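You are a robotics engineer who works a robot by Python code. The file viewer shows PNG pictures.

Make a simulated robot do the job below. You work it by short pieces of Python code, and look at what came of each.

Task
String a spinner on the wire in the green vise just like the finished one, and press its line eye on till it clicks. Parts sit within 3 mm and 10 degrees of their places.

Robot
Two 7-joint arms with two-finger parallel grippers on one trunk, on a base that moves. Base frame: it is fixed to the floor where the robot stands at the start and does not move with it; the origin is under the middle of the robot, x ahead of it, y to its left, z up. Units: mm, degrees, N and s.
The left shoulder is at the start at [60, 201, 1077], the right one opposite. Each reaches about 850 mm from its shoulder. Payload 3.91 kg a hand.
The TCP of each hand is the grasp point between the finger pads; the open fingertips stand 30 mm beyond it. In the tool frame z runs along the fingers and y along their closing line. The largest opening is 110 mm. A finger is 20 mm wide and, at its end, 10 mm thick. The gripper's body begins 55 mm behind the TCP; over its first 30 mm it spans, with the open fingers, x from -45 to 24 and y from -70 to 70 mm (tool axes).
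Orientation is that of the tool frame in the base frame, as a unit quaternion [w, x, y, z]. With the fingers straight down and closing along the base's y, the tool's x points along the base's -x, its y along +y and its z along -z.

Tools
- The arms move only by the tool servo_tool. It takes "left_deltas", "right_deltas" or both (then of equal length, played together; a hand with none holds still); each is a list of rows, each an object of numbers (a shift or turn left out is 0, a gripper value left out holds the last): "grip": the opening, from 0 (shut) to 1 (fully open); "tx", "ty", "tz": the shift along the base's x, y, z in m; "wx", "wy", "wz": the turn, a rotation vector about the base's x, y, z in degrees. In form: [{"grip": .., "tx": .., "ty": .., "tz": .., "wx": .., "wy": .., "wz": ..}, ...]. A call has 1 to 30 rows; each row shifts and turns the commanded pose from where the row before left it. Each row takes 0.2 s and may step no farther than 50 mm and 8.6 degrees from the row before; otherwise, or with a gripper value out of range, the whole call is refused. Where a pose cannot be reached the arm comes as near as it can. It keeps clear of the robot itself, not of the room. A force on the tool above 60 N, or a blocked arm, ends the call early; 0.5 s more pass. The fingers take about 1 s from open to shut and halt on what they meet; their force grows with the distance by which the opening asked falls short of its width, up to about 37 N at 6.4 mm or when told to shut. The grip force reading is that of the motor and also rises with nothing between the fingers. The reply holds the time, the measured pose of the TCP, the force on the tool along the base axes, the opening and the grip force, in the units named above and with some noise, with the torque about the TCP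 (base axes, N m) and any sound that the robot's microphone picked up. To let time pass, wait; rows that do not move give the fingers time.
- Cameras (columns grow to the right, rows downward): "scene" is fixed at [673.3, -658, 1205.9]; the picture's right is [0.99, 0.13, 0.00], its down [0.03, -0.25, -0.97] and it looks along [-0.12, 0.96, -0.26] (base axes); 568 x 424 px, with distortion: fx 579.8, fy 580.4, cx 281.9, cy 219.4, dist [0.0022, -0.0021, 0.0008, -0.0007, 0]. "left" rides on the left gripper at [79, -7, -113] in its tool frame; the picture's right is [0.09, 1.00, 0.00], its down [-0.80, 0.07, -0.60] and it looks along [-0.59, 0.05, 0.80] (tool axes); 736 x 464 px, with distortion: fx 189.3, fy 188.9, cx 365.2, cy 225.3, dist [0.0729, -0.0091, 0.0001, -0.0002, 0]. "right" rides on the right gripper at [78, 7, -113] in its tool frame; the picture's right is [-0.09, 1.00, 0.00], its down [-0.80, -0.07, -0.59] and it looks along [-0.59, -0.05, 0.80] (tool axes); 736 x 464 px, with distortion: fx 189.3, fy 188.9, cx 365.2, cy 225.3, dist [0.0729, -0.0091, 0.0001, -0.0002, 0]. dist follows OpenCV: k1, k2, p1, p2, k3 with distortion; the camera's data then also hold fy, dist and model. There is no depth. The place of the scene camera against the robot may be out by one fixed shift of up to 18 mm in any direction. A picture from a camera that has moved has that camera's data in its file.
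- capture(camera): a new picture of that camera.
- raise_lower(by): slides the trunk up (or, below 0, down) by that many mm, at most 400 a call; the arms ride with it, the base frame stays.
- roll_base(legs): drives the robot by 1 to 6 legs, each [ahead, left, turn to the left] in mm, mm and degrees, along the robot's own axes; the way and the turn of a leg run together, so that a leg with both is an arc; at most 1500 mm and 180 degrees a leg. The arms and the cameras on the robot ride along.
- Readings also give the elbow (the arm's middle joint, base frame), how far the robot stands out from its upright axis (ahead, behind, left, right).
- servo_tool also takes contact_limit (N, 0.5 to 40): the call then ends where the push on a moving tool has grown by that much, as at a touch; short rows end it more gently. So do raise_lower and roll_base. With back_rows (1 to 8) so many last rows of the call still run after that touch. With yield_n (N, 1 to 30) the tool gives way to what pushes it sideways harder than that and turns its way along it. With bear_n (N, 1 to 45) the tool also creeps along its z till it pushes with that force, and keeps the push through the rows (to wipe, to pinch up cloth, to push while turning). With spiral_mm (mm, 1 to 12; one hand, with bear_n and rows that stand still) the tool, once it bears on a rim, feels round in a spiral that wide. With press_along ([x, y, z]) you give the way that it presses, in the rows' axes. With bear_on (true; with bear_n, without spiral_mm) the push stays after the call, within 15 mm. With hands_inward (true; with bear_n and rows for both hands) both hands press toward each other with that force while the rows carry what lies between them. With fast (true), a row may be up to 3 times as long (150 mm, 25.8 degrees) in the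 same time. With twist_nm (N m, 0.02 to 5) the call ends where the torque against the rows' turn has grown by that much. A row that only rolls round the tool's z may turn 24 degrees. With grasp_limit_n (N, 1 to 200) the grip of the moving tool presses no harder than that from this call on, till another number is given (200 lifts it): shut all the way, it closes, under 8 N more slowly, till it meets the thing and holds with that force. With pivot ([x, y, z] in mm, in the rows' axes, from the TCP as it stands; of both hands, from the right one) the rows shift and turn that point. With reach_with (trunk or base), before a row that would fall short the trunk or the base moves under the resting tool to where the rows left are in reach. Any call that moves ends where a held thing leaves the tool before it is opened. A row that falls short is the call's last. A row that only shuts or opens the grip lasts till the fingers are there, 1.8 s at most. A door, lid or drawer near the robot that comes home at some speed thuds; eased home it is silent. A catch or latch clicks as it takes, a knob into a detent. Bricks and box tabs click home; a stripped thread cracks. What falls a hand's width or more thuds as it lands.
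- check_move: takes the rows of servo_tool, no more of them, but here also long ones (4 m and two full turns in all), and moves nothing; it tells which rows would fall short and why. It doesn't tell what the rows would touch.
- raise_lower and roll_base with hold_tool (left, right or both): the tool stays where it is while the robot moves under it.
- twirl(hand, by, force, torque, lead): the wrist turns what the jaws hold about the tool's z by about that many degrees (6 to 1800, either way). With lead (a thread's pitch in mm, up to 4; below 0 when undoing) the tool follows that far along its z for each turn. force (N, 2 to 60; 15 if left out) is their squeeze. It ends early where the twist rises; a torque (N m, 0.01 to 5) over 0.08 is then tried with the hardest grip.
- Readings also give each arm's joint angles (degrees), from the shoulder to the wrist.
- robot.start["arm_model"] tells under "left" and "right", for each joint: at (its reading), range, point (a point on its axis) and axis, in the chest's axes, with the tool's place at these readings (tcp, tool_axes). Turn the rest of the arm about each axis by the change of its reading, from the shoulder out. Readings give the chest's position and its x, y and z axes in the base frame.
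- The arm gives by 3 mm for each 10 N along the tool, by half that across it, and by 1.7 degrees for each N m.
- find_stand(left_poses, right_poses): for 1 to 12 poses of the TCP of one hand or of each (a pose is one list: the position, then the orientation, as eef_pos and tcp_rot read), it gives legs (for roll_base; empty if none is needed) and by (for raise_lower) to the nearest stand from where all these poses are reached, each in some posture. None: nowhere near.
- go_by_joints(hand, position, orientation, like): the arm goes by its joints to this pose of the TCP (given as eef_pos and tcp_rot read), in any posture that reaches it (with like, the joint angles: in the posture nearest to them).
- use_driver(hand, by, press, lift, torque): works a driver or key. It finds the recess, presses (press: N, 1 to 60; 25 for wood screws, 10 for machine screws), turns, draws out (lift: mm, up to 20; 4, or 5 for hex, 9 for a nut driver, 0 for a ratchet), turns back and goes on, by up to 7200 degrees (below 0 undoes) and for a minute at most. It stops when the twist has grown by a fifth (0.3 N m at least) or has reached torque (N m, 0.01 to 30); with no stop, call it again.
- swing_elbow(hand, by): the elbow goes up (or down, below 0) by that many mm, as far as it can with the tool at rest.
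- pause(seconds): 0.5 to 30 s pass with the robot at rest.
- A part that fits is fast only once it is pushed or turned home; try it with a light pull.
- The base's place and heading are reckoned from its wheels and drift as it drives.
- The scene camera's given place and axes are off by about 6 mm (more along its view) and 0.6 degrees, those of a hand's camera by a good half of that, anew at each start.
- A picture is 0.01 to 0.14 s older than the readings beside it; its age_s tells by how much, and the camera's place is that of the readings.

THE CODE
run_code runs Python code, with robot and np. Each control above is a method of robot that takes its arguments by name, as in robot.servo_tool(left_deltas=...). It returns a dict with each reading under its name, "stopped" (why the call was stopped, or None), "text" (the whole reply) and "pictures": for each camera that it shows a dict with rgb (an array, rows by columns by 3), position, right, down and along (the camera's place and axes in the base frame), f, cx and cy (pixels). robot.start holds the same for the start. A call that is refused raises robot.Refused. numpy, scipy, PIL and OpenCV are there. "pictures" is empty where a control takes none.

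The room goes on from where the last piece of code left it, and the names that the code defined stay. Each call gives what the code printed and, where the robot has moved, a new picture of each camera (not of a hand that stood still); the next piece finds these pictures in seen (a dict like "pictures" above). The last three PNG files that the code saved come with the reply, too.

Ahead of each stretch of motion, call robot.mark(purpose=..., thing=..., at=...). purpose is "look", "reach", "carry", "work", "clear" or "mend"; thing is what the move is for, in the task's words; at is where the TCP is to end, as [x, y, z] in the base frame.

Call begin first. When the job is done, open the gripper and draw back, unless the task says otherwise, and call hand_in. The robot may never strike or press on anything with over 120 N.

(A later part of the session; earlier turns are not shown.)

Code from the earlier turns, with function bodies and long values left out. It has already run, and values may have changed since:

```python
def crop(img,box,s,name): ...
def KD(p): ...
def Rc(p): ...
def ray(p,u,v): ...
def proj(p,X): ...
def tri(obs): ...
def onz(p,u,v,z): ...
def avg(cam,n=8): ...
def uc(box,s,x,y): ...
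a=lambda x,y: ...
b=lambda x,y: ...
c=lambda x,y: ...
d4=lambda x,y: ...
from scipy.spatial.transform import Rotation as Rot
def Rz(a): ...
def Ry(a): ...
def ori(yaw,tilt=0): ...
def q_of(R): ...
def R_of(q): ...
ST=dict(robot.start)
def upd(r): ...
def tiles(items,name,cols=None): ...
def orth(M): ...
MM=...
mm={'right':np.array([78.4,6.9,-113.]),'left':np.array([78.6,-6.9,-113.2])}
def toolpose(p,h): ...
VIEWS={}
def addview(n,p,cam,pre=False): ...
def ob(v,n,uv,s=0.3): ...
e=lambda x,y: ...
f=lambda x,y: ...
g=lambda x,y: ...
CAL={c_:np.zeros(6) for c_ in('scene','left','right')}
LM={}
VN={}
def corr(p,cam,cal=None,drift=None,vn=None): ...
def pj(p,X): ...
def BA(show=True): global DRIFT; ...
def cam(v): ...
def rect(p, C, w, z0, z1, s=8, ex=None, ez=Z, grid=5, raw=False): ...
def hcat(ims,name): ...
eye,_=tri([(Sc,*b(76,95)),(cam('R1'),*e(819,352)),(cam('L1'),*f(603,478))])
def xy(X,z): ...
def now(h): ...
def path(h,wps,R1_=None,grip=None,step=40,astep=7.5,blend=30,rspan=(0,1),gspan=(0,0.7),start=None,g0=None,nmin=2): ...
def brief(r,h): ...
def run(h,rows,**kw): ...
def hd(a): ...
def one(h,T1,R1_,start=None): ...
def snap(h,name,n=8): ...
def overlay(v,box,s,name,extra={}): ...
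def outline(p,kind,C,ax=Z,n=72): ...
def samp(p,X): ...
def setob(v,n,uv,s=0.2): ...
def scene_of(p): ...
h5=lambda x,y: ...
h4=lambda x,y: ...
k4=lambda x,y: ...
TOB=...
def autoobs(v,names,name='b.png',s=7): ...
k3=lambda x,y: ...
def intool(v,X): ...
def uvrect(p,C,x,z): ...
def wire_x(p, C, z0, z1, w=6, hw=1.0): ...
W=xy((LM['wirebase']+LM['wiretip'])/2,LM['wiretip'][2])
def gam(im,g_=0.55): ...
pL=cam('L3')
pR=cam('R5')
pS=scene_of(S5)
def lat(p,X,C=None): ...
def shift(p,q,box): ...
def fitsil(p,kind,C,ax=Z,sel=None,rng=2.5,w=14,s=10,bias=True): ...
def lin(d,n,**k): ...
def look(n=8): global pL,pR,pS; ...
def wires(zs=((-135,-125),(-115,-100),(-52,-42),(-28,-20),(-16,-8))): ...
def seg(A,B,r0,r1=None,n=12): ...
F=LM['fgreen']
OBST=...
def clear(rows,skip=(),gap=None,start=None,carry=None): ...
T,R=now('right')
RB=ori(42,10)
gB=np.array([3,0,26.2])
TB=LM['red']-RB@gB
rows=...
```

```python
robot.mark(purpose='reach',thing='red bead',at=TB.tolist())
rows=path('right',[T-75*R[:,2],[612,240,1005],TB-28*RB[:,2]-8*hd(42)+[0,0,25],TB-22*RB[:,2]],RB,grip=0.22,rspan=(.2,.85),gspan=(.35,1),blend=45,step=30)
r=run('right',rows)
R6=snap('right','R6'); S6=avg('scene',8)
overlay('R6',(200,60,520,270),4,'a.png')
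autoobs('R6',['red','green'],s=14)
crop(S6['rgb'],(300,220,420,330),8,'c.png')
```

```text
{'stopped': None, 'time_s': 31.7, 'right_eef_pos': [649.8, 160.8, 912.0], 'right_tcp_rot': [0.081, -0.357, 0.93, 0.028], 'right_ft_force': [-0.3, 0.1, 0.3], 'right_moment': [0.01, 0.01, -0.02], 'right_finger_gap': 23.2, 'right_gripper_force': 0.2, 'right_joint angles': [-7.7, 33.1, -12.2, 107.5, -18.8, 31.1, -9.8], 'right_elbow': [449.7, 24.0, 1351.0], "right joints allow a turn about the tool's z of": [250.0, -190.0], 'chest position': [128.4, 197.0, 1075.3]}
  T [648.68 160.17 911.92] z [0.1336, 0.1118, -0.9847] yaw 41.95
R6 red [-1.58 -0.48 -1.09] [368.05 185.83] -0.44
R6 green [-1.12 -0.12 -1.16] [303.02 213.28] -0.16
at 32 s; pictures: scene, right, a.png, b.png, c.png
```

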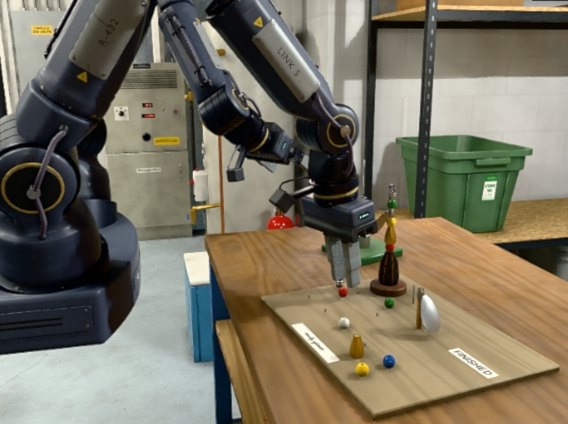

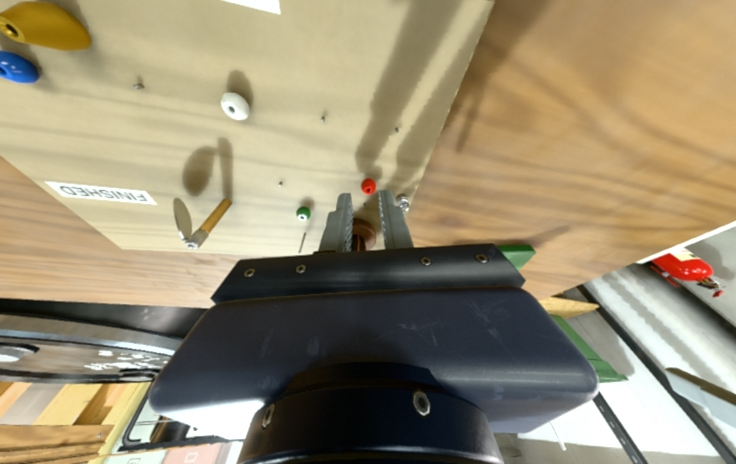

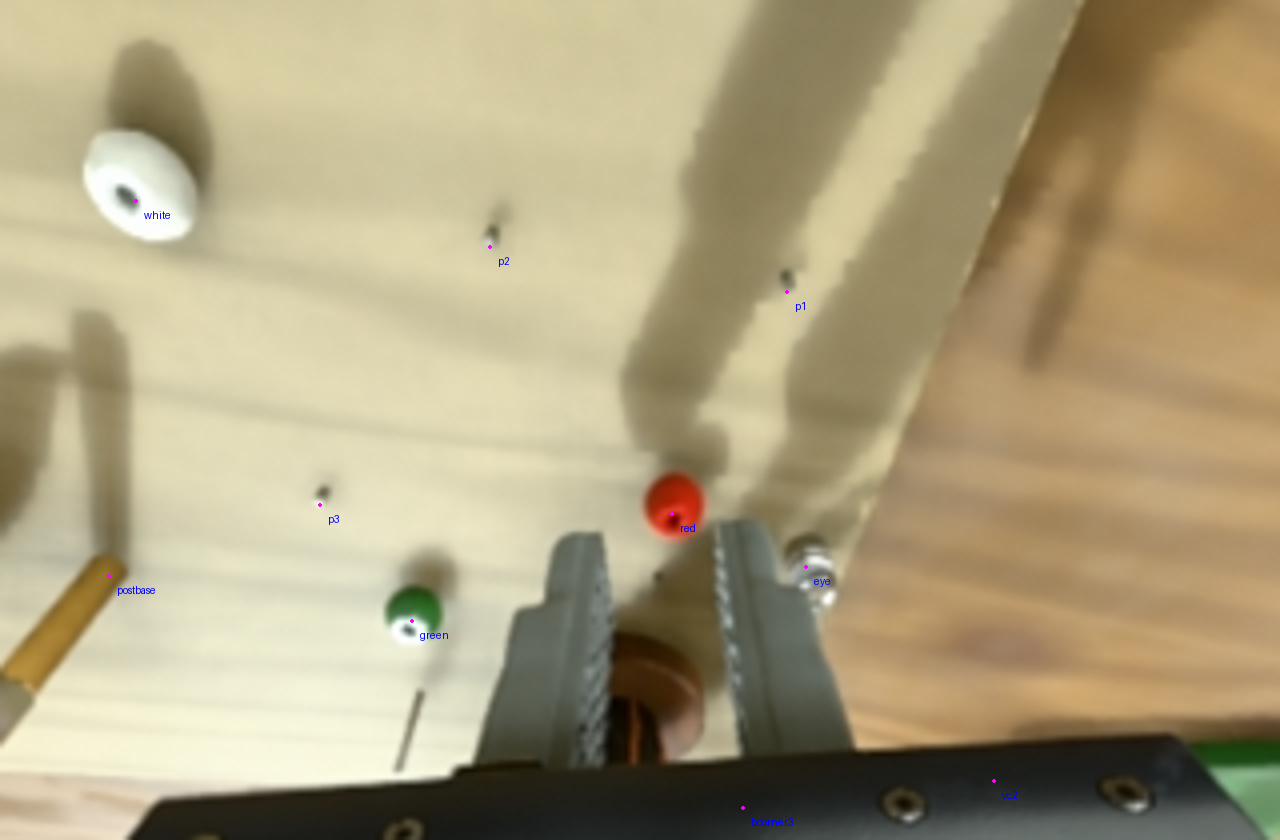

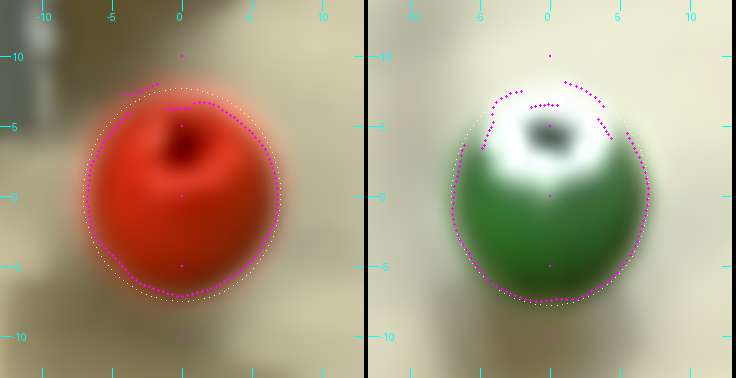

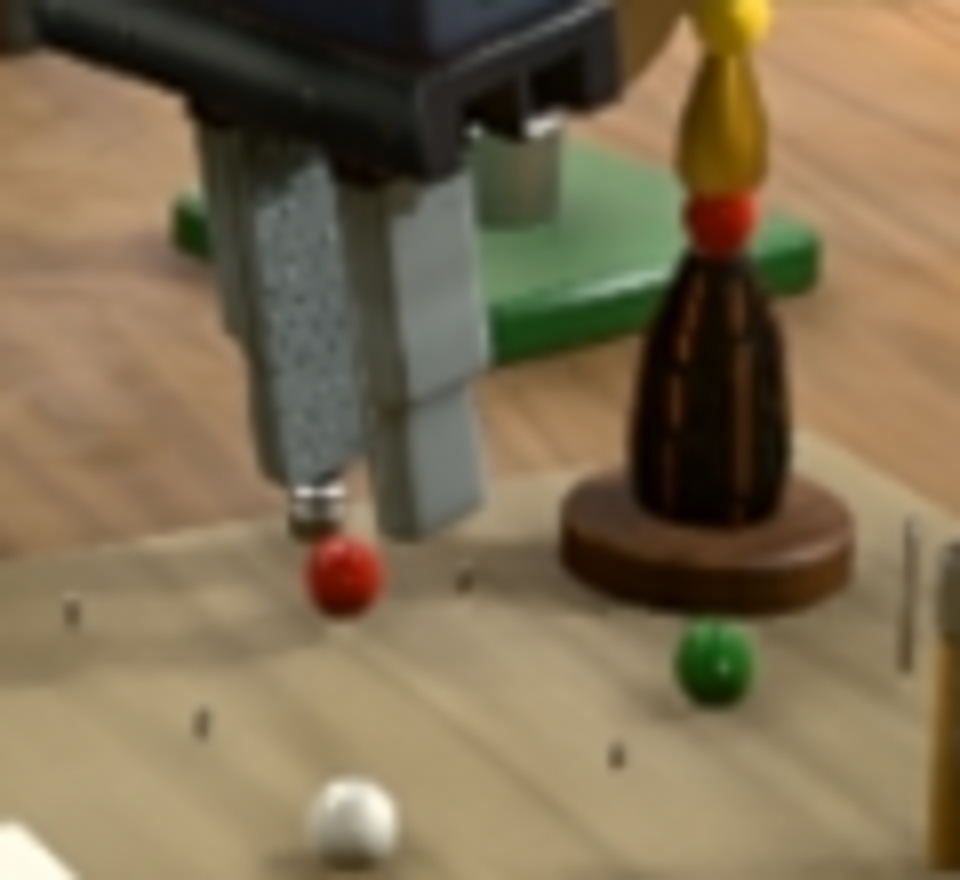

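```python
m4=lambda x,y:uc((200,60),4,x,y)
for k,xy_ in dict(p1=(787,282),p2=(491,237),p3=(322,497),postbase=(110,568)).items(): setob('R6',k,m4(*xy_),0.5)
setob('R6','bcorner4',(123,248.5),1.0)
TOB+=[('R6','R6',(10,-11.8,30),m4(602,532),.4),('R6','R6',(10,11.8,30),m4(716,522),.4)]
n8=lambda x,y:uc((300,220),8,x,y)
TOB+=[('S','R6',(10,-17,30),n8(397,540),.5),('S','R6',(-10,-20,30),n8(486,505),.7)]
import time; t0=time.time(); BA(False)
autoobs('R6',['red','green','white'],s=14); BA(False); print(time.time()-t0,CAL,VN['R6'],{n:LM[n] for n in('red','green','white','yellow','brass','clevtop')})
def truepose(v):
    w=VIEWS[v]; T,R=toolpose(w['p'],w['cam']); vn=VN[v]; A=Rot.from_rotvec(np.radians(vn[3:])).as_matrix(); o=np.array(w['p']['position'])
    return o+vn[:3]+A@(T-o),A@R
T,R=truepose('R6'); print(T,R.T@(LM['red']-T))
def toolcam(p):
    # the right camera's picture with its place given in the tool frame
    q=dict(p); q['position']=mm['right']; q['right'],q['down'],q['along']=MM['right']; return corr(q,'right')
pt=toolcam(R6)
rect(pt,[10,0,0],30,-40,10,12,ex=np.array([0,1.,0]),ez=np.array([0,0,-1.])).save('a.png')
```

```text
R6 red [-0.06 -0.1  -0.08] [368.05 185.83] -0.47
R6 green [0.03 0.1  0.05] [303.01 213.29] -0.19
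R6 white [-0.51  0.65 -0.48] [235.32 106.37] 0.09
3.0529608726501465 {'scene': array([-9.95, 10.34,  9.34,  0.05, -0.07, -0.12]), 'left': array([ 0.48,  2.14,  1.41, -0.15,  0.1 ,  0.04]), 'right': array([-1.08, -1.18, -2.37,  0.09, -0.32, -0.16])} [ 1.19  0.21  0.33  0.   -0.01  0.03] {'red': array([649.34, 164.02, 864.33]), 'green': array([716.27, 130.6 , 864.33]), 'white': array([653.69,  57.63, 864.05]), 'yellow': array([676.83, -60.35, 863.16]), 'brass': array([670.74, -17.07, 863.31]), 'clevtop': array([750.75,  65.61, 913.54])}
[649.86 160.43 912.27] [ 6.36  3.32 47.53]
at 32 s; pictures: b.png, a.png
```

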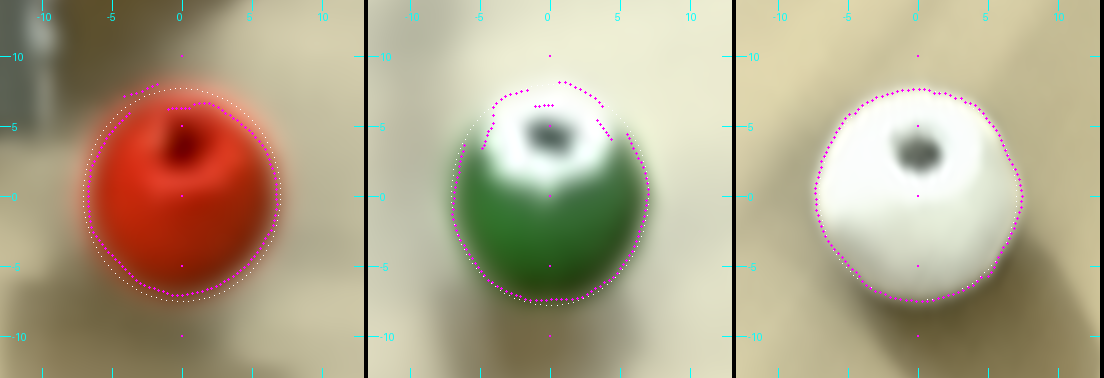

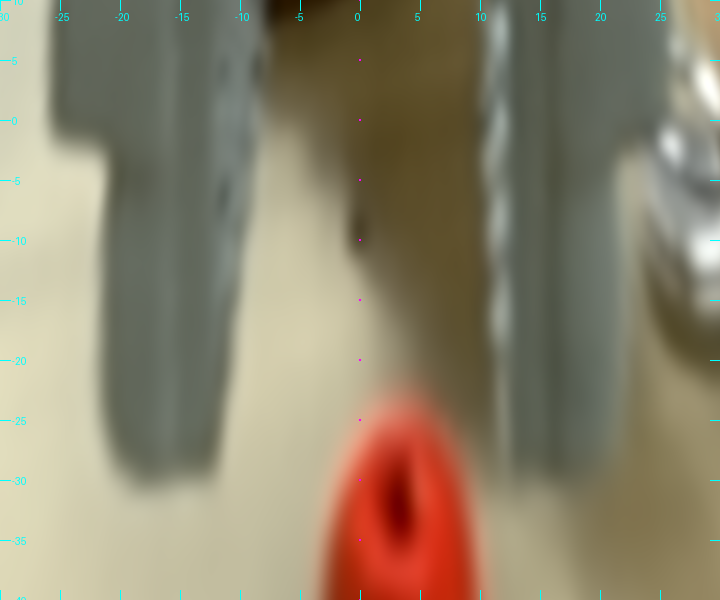

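```python
def rel(wps,**k):
    R=now('right')[1]; return path('right',wps,start=(np.zeros(3),R),**k)
gB=np.array([3,0.2,26.2]); d=LM['red']-R@gB-T; print(d)
r=run('right',rel([[d[0],d[1],d[2]*.45],d],step=5,blend=4),contact_limit=3)
def inhand(kind,g,name='a.png',sel=None,up=None):
    p=avg('right',6); pw=corr(p,'right'); T,R=toolpose(p,'right')
    C,uv,bi,im=fitsil(pw,kind,T+R@g,sel=sel,s=16); o=pw['position']; zz=(T+R@g)[2]; C=o+(C-o)*(zz-o[2])/(C[2]-o[2])
    print('in tool',R.T@(C-T),uv,round(bi,2))
    hcat([im,rect(toolcam(p),[10,0,0],25,-45,-5,12,ex=np.array([0,-1.,0]),ez=np.array([0,0,-1.])),rect(corr(avg('scene',6),'scene'),T+R@g,25,-15,25,10)],name); return R.T@(C-T)
gg=inhand('bead',gB)
```

```text
[ -1.69   2.49 -21.61]
{'stopped': None, 'time_s': 33.2, 'right_eef_pos': [647.7, 161.9, 891.3], 'right_tcp_rot': [0.081, -0.357, 0.93, 0.028], 'right_ft_force': [0.6, -0.5, -0.5], 'right_moment': [0.02, 0.04, -0.03], 'right_finger_gap': 23.2, 'right_gripper_force': 0.0, 'right_joint angles': [-7.3, 36.1, -12.6, 108.0, -19.1, 27.6, -9.2], 'right_elbow': [461.9, 32.9, 1343.1], "right joints allow a turn about the tool's z of": [250.0, -200.0], 'chest position': [128.5, 197.0, 1075.3]}
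  T [648.01 161.75 890.37] z [0.1304, 0.1101, -0.9853] yaw 41.99
in tool [ 3.84  0.53 26.05] [365.54 199.99] -0.36
at 33 s; pictures: scene, right, a.png
```

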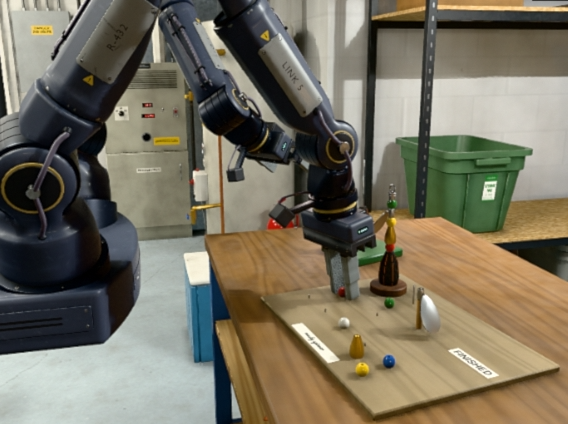

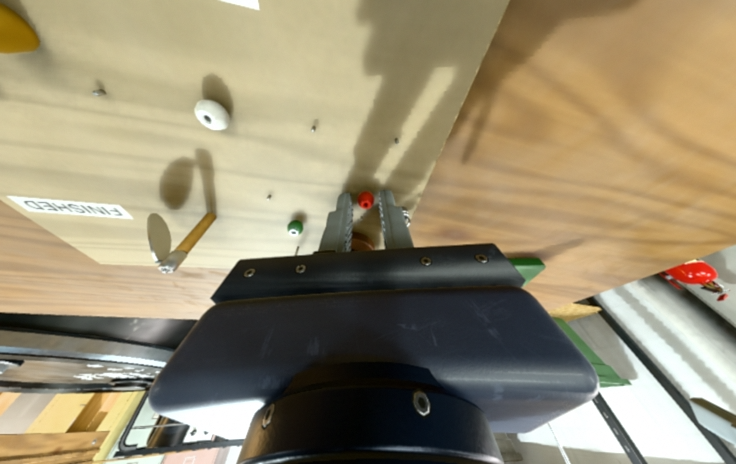

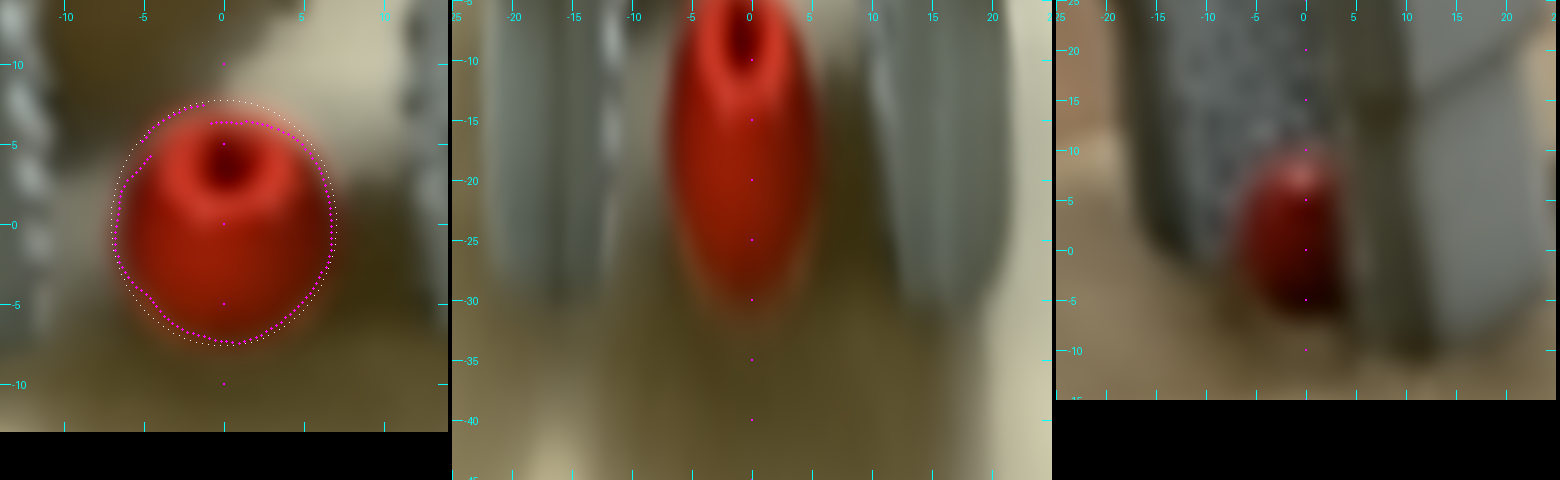

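```python
r=run('right',[{'grip':0.0}],grasp_limit_n=13)
gg=inhand('bead',gB,sel=lambda q:np.abs(q[:,0])<6)
T,R=now('right'); RW=ori(55,9.9); TW=W+[0,0,6.8+9]-RW@np.array([3.4,0.2,26.1])+[-0.6,-0.2,0]
rows=path('right',[T+[0,0,30],T+[-25,0,110],[630,290,1085],xy(TW,1085)+[-6,-14,0],TW],RW,rspan=(.3,.9),blend=45,step=30)
clear(rows,skip=('red',),carry=((-5,-7,19),(11,7,34)))
```

```text
{'stopped': None, 'time_s': 34.7, 'right_eef_pos': [647.2, 161.6, 891.5], 'right_tcp_rot': [0.08, -0.361, 0.929, 0.027], 'right_ft_force': [-0.5, 0.6, -0.3], 'right_mean force': [-0.19, -0.01, 0.53], 'right_moment': [0.01, -0.01, 0.0], 'right_finger_gap': 14.3, 'right_gripper_force': 10.6, 'right_joint angles': [-7.1, 36.0, -12.4, 108.0, -19.1, 27.7, -9.6], 'right_elbow': [464.5, 31.9, 1341.4], "right joints allow a turn about the tool's z of": [250.0, -200.0], 'chest position': [128.5, 197.0, 1075.3]}
  T [646.5  163.33 890.23] z [0.1303, 0.1112, -0.9852] yaw 42.24
in tool [ 3.15  0.82 26.17] [365.96 200.62] -0.29
clearance {'finished': (30.9, 1), 'fblade': (23.0, 1), 'eye': (10.0, 1), 'wire': (6.3, 16)} rows 17
at 35 s; pictures: scene, right, a.png
```

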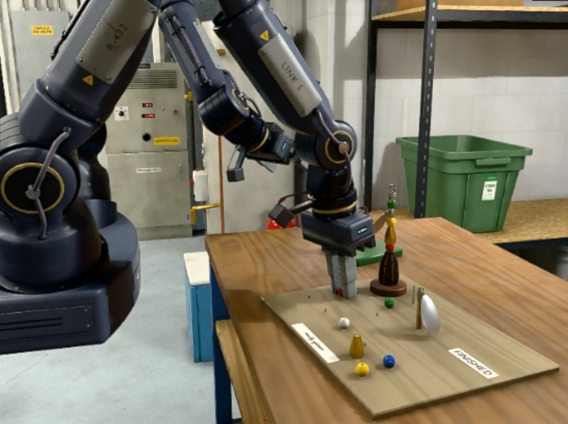

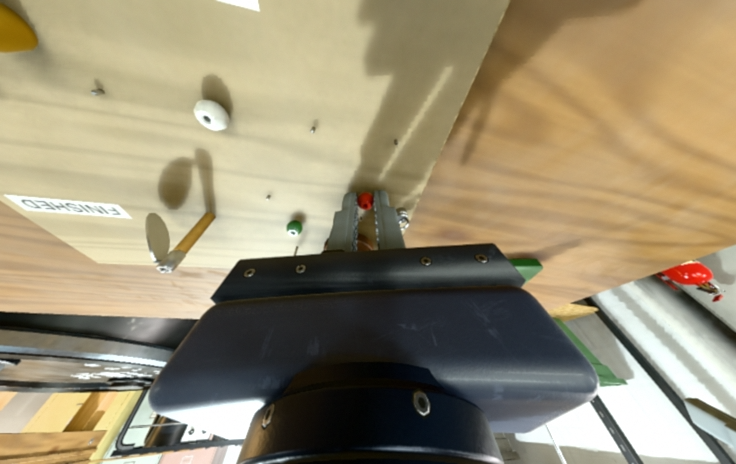

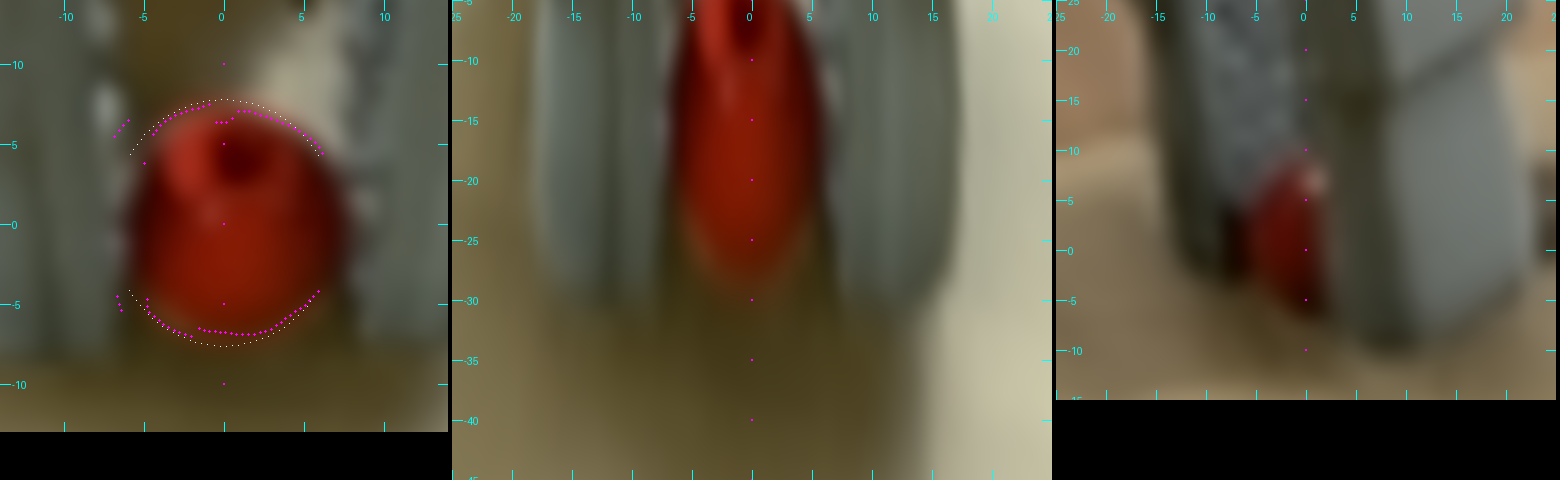

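```python
robot.mark(purpose='carry',thing='red bead',at=(TW-[0,0,88]).tolist())
r=run('right',rows); look(); 
def tipview(z0=-14,z1=28,w=14,s=18,g_=.7): 
    hcat([gam(rect(pL,W,w,z0,z1,s),g_),gam(rect(pR,W,w,z0,z1,s),g_),gam(rect(pS,W,w,z0,z1,s),g_)],'a.png')
wires(((-75,-65),(-52,-42),(-28,-20),(-16,-8))); tipview()
```

```text
{'stopped': None, 'time_s': 38.5, 'right_eef_pos': [677.7, 392.4, 1072.7], 'right_tcp_rot': [0.075, -0.462, 0.883, 0.038], 'right_ft_force': [0.5, 1.2, -0.4], 'right_moment': [0.01, 0.0, 0.01], 'right_finger_gap': 14.3, 'right_gripper_force': 10.7, 'right_joint angles': [-26.1, 47.6, -2.3, 61.3, -15.9, 70.3, -6.2], 'right_elbow': [454.9, 131.0, 1329.5], "right joints allow a turn about the tool's z of": [210.0, -180.0], 'chest position': [128.5, 197.6, 1075.3]}
  T [ 677.74  393.22 1072.06] z [0.1016, 0.1384, -0.9852] yaw 55.04
L [(-75, -1.75, 1.6, 17.8), (-52, -2.55, 1.6, 23.0), (-28, -2.0, 2.5, 31.1), (-16, -2.35, 1.6, 10.9)]
R [(-75, -0.5, 1.9, 5.3), (-52, -0.6, 2.1, 6.6), (-28, -0.5, 1.9, 5.6), (-16, -0.7, 2.3, 8.3)]
at 39 s; pictures: scene, right, a.png
```

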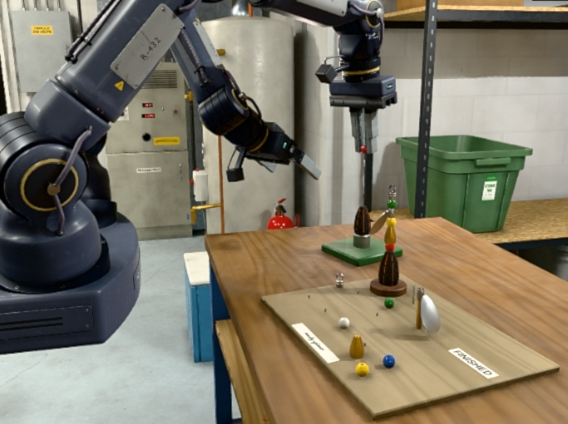

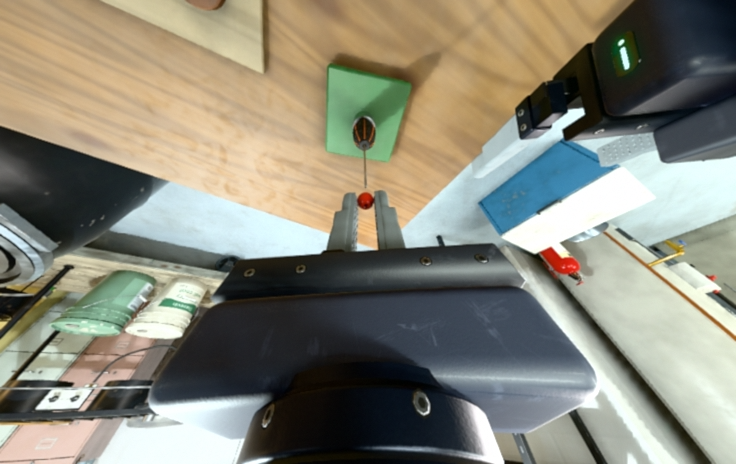

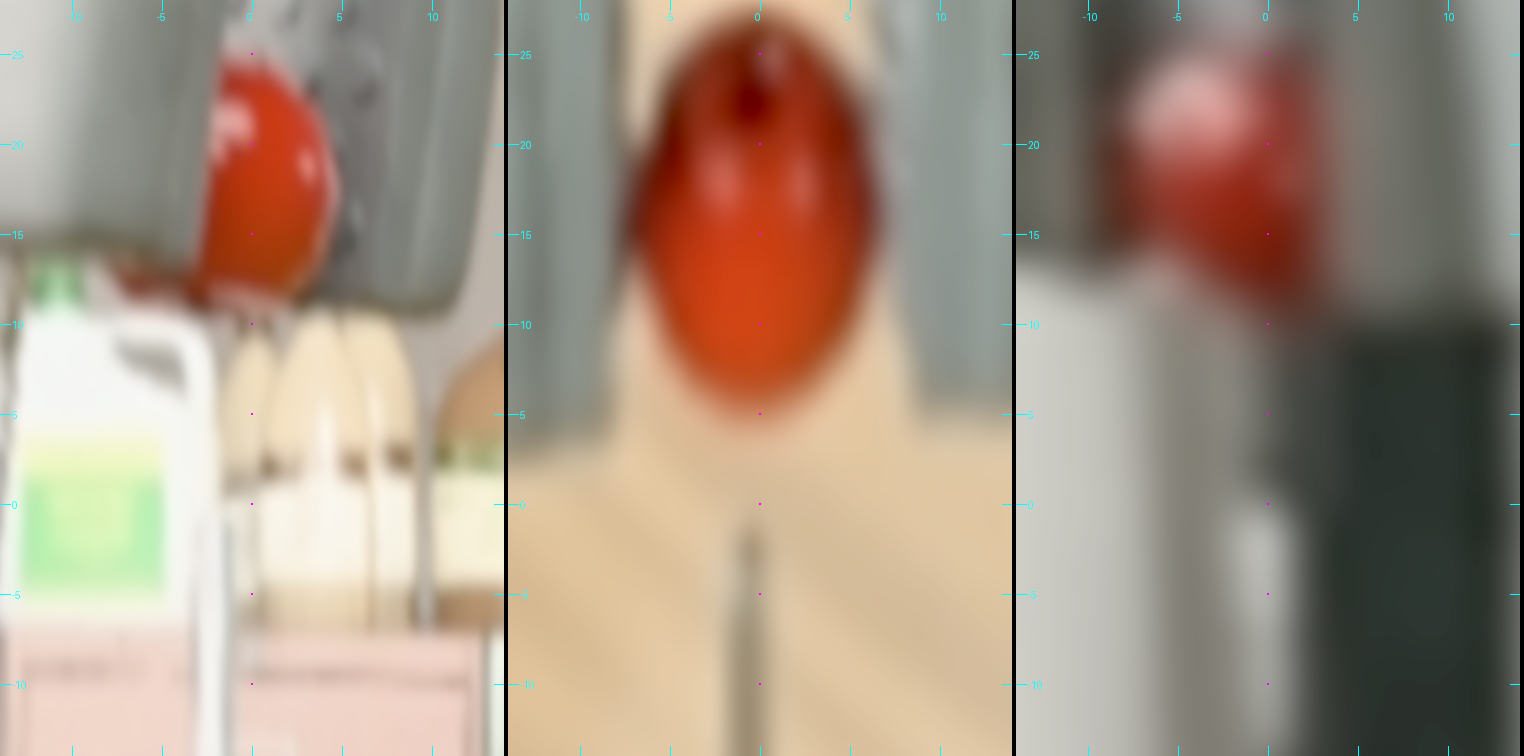

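```python
def off2d(l,r_):
    A=np.array([lat(pL,W)[2][:2],lat(pR,W)[2][:2]]); return np.linalg.solve(A,[l,r_])
d=off2d(0.1,-0.2); print(d)
r=run('right',lin([d[0],d[1],-8],3)+lin([0,0,-7],6)+lin([0,0,-14],5),contact_limit=2.5); look()
wires(((-75,-65),(-52,-42))); tipview(-36,10,14,16)
```

```text
[-0.35 -0.12]
{'stopped': "stopped in row 9 (right hand): the force on the tool changed by as much as was asked; the commanded pose now lies on the row's line, as far along as the tool got", 'time_s': 40.9, 'right_eef_pos': [677.2, 392.0, 1057.8], 'right_tcp_rot': [0.074, -0.462, 0.883, 0.039], 'right_ft_force': [-2.3, -0.8, -0.9], 'right_moment': [-0.04, 0.11, 0.03], 'right_finger_gap': 14.3, 'right_gripper_force': 10.3, 'right_joint angles': [-25.7, 48.1, -2.3, 62.9, -15.9, 68.4, -6.1], 'right_elbow': [460.4, 129.7, 1326.5], "right joints allow a turn about the tool's z of": [210.0, -180.0], 'chest position': [128.2, 197.6, 1075.3], 'stopped in row 9 (right hand)': "the force on the tool changed by as much as was asked; the commanded pose now lies on the row's line, as far along as the tool got"}
  T [ 677.27  392.   1058.48] z [0.0968, 0.1372, -0.9858] yaw 55.04
L [(-75, -1.65, 1.6, 14.8), (-52, -2.55, 1.6, 23.8)]
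R [(-75, -0.25, 1.8, 5.4), (-52, -0.2, 2.1, 7.8)]
at 41 s; pictures: scene, right, a.png
```

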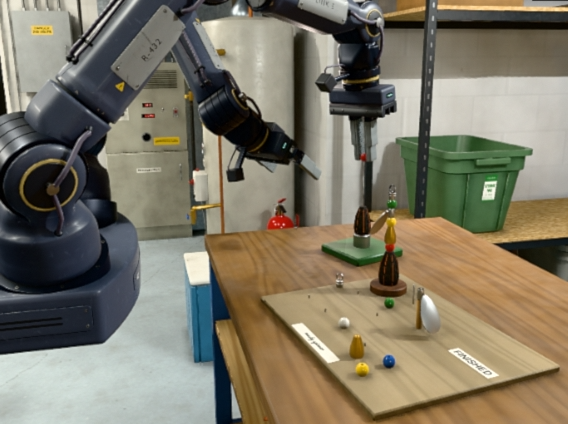

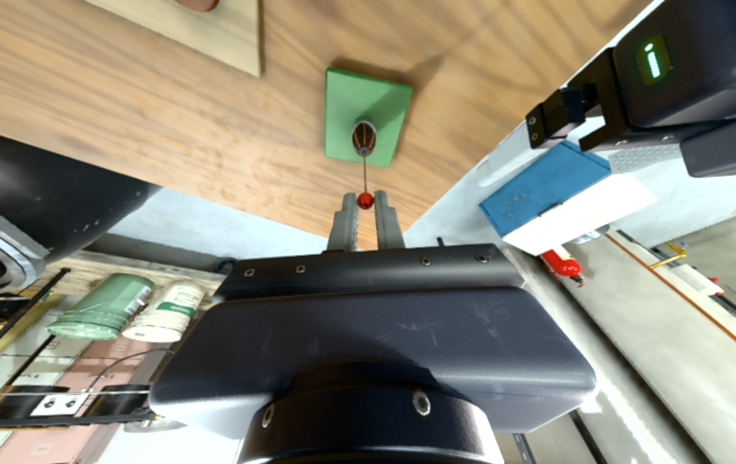

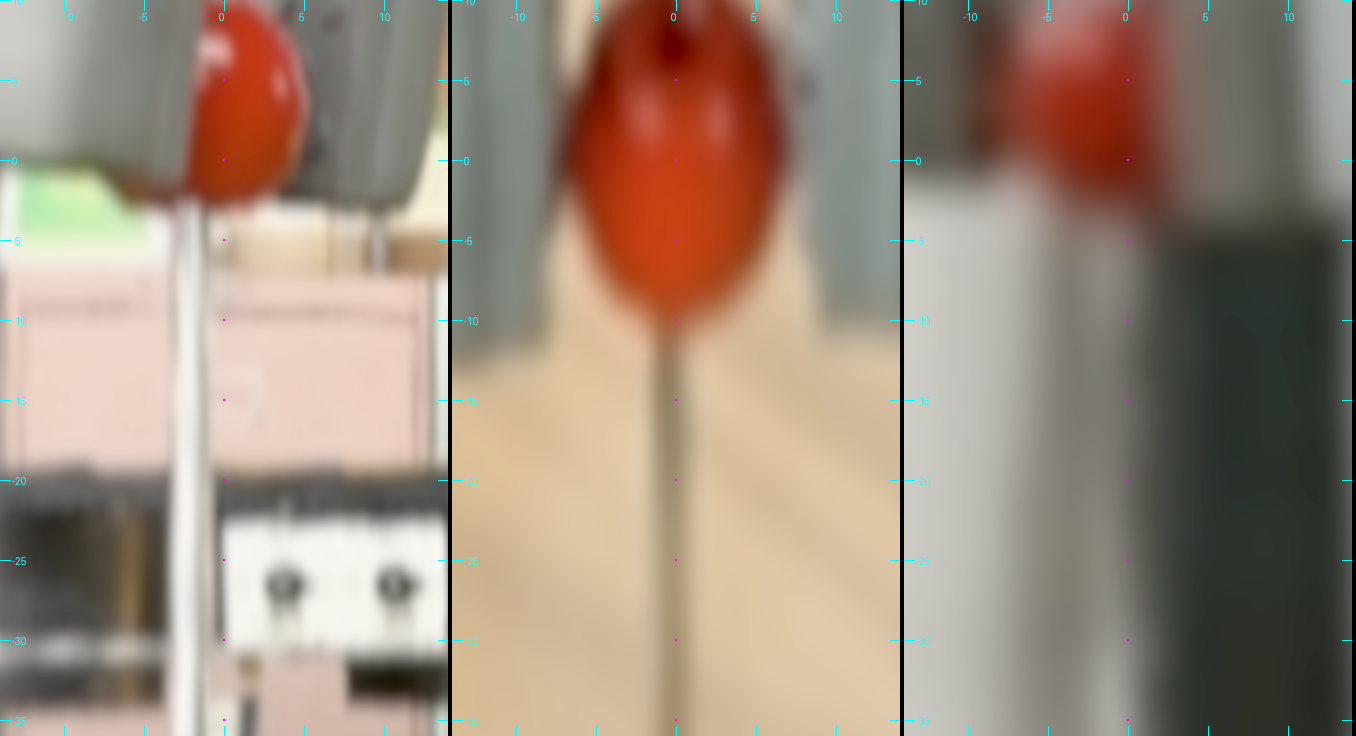

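```python
r=run('right',lin([-0.65,-0.15,-2],2)+lin([0,0,-12],4)+lin([0,0,-60],12),contact_limit=5); look()
def stackview(z0=-145,z1=40,w=32,s=6): hcat([gam(rect(p,W,w,z0,z1,s),.75) for p in(pL,pR,pS)],'a.png')
stackview()
```

```text
{'stopped': None, 'time_s': 45.0, 'right_eef_pos': [676.3, 392.6, 985.0], 'right_tcp_rot': [0.076, -0.46, 0.884, 0.04], 'right_ft_force': [-0.7, 1.1, -1.4], 'right_moment': [0.01, 0.01, -0.02], 'right_finger_gap': 14.3, 'right_gripper_force': 10.8, 'right_joint angles': [-23.7, 51.8, -3.0, 69.6, -16.7, 57.3, -5.2], 'right_elbow': [469.6, 140.6, 1311.3], "right joints allow a turn about the tool's z of": [210.0, -190.0], 'chest position': [128.5, 197.6, 1075.3]}
  T [676.76 393.57 985.48] z [0.0984, 0.1413, -0.9851] yaw 55.01
at 45 s; pictures: scene, right, a.png
```

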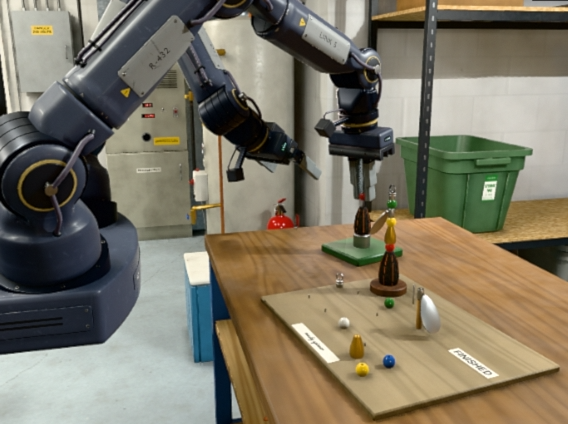

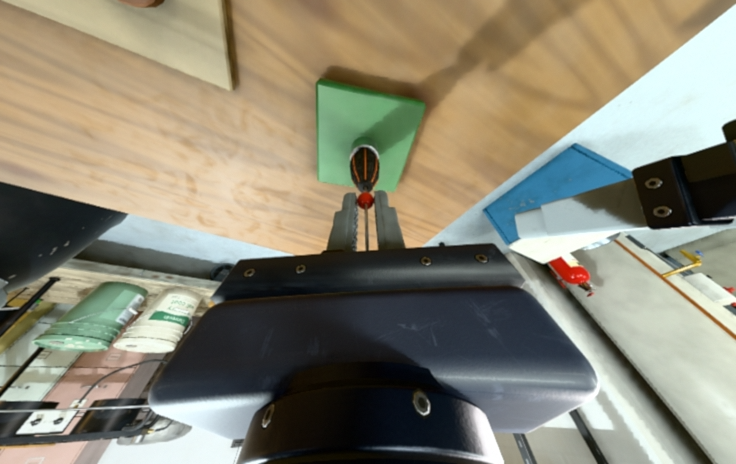

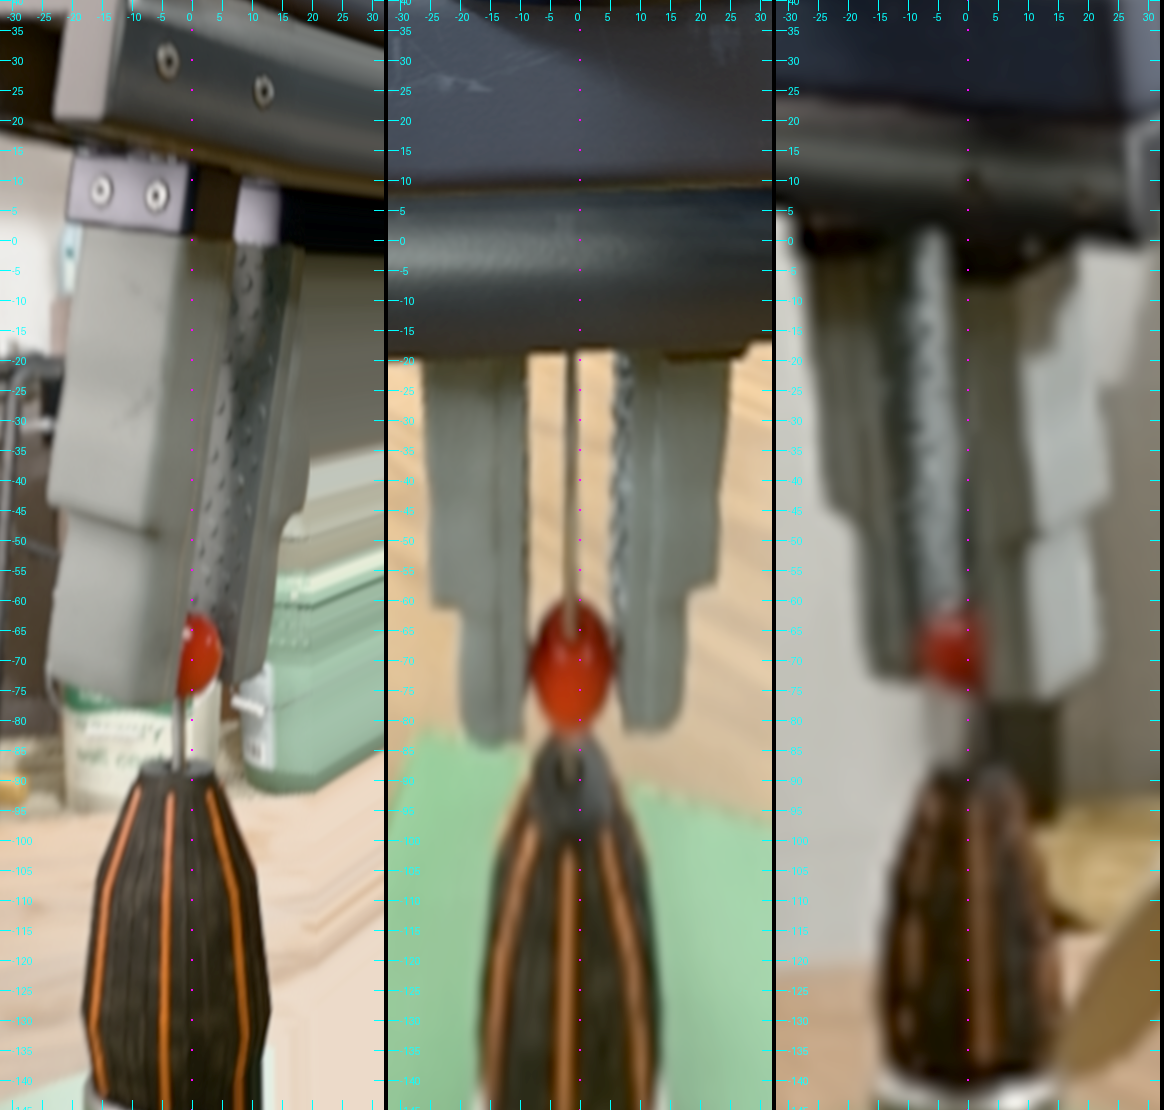

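```python
T,R=now('right')
robot.mark(purpose='clear',thing='red bead',at=(T-55*hd(55)+[0,0,25]).tolist())
r=run('right',[{'grip':0.26}]); look(4); stackview()
RB=ori(30,10); TB=LM['brass']-RB@gB
rows=path('right',[T-60*hd(55)+[0,0,25],[605,230,1025],[625,70,1000],TB-50*RB[:,2],TB-32*RB[:,2]],RB,rspan=(.2,.85),blend=50,step=32)
cl=clear(rows)
if min(v[0] for v in cl.values())>5:
    robot.mark(purpose='reach',thing='brass body',at=TB.tolist())
    r=run('right',rows)
    R7=snap('right','R7'); overlay('R7',(200,60,520,270),4,'c.png')
    autoobs('R7',['brass','yellow','blue','white'],s=12); BA(False); autoobs('R7',['brass','yellow','blue','white'],s=12); BA(False)
    T,R=truepose('R7'); print(VN['R7'],T,R.T@(LM['brass']-T))
```

```text
{'stopped': None, 'time_s': 45.8, 'right_eef_pos': [676.8, 393.3, 984.5], 'right_tcp_rot': [0.076, -0.461, 0.883, 0.04], 'right_ft_force': [0.4, 0.2, -0.2], 'right_mean force': [-0.53, -0.55, 0.06], 'right_moment': [0.01, 0.05, -0.04], 'right_finger_gap': 28.1, 'right_gripper_force': 0.0, 'right_joint angles': [-23.8, 52.0, -3.0, 69.4, -16.7, 57.5, -5.1], 'right_elbow': [470.8, 141.6, 1308.7], "right joints allow a turn about the tool's z of": [210.0, -190.0], 'chest position': [128.5, 197.7, 1075.3]}
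  T [676.2  394.08 985.16] z [0.097, 0.1421, -0.9851] yaw 55.03
clearance {'wire': (10.3, 0), 'brass': (14.2, 19), 'yellow': (24.8, 19), 'blue': (28.8, 19)} rows 20
{'stopped': None, 'time_s': 50.3, 'right_eef_pos': [666.1, -24.1, 921.3], 'right_tcp_rot': [0.086, -0.259, 0.962, 0.022], 'right_ft_force': [0.0, 0.2, 0.1], 'right_moment': [0.02, 0.02, 0.03], 'right_finger_gap': 28.1, 'right_gripper_force': 0.0, 'right_joint angles': [14.3, 23.7, -16.2, 106.5, -8.6, 33.1, -33.1], 'right_elbow': [424.7, -53.0, 1356.9], "right joints allow a turn about the tool's z of": [260.0, -180.0], 'chest position': [128.0, 196.1, 1075.6]}
  T [667.07 -23.49 921.31] z [0.1542, 0.0901, -0.9839] yaw 30.04
R7 brass [-0.28 -0.63 -0.38] [368.02 182.71] 0.17
R7 yellow [-0.26 -0.44 -0.19] [322.59 171.11] -0.16
R7 blue [-0.18 -0.36 -0.22] [334.9 203. ] -0.1
R7 white [-0.14 -0.82 -0.73] [440.44 195.2 ] 0.25
R7 brass [-0.06 -0.03 -0.05] [368.03 182.7 ] 0.19
R7 yellow [0.01 0.02 0.01] [322.58 171.11] -0.15
R7 blue [0.08 0.11 0.09] [334.9 203. ] -0.08
R7 white [-0.04 -0.17 -0.15] [440.44 195.19] 0.26
[ 0.01  0.25  0.43  0.03 -0.01 -0.01] [667.09 -23.19 921.78] [ 4.47  3.27 58.76]
at 50 s; pictures: scene, right, a.png, c.png, b.png
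```

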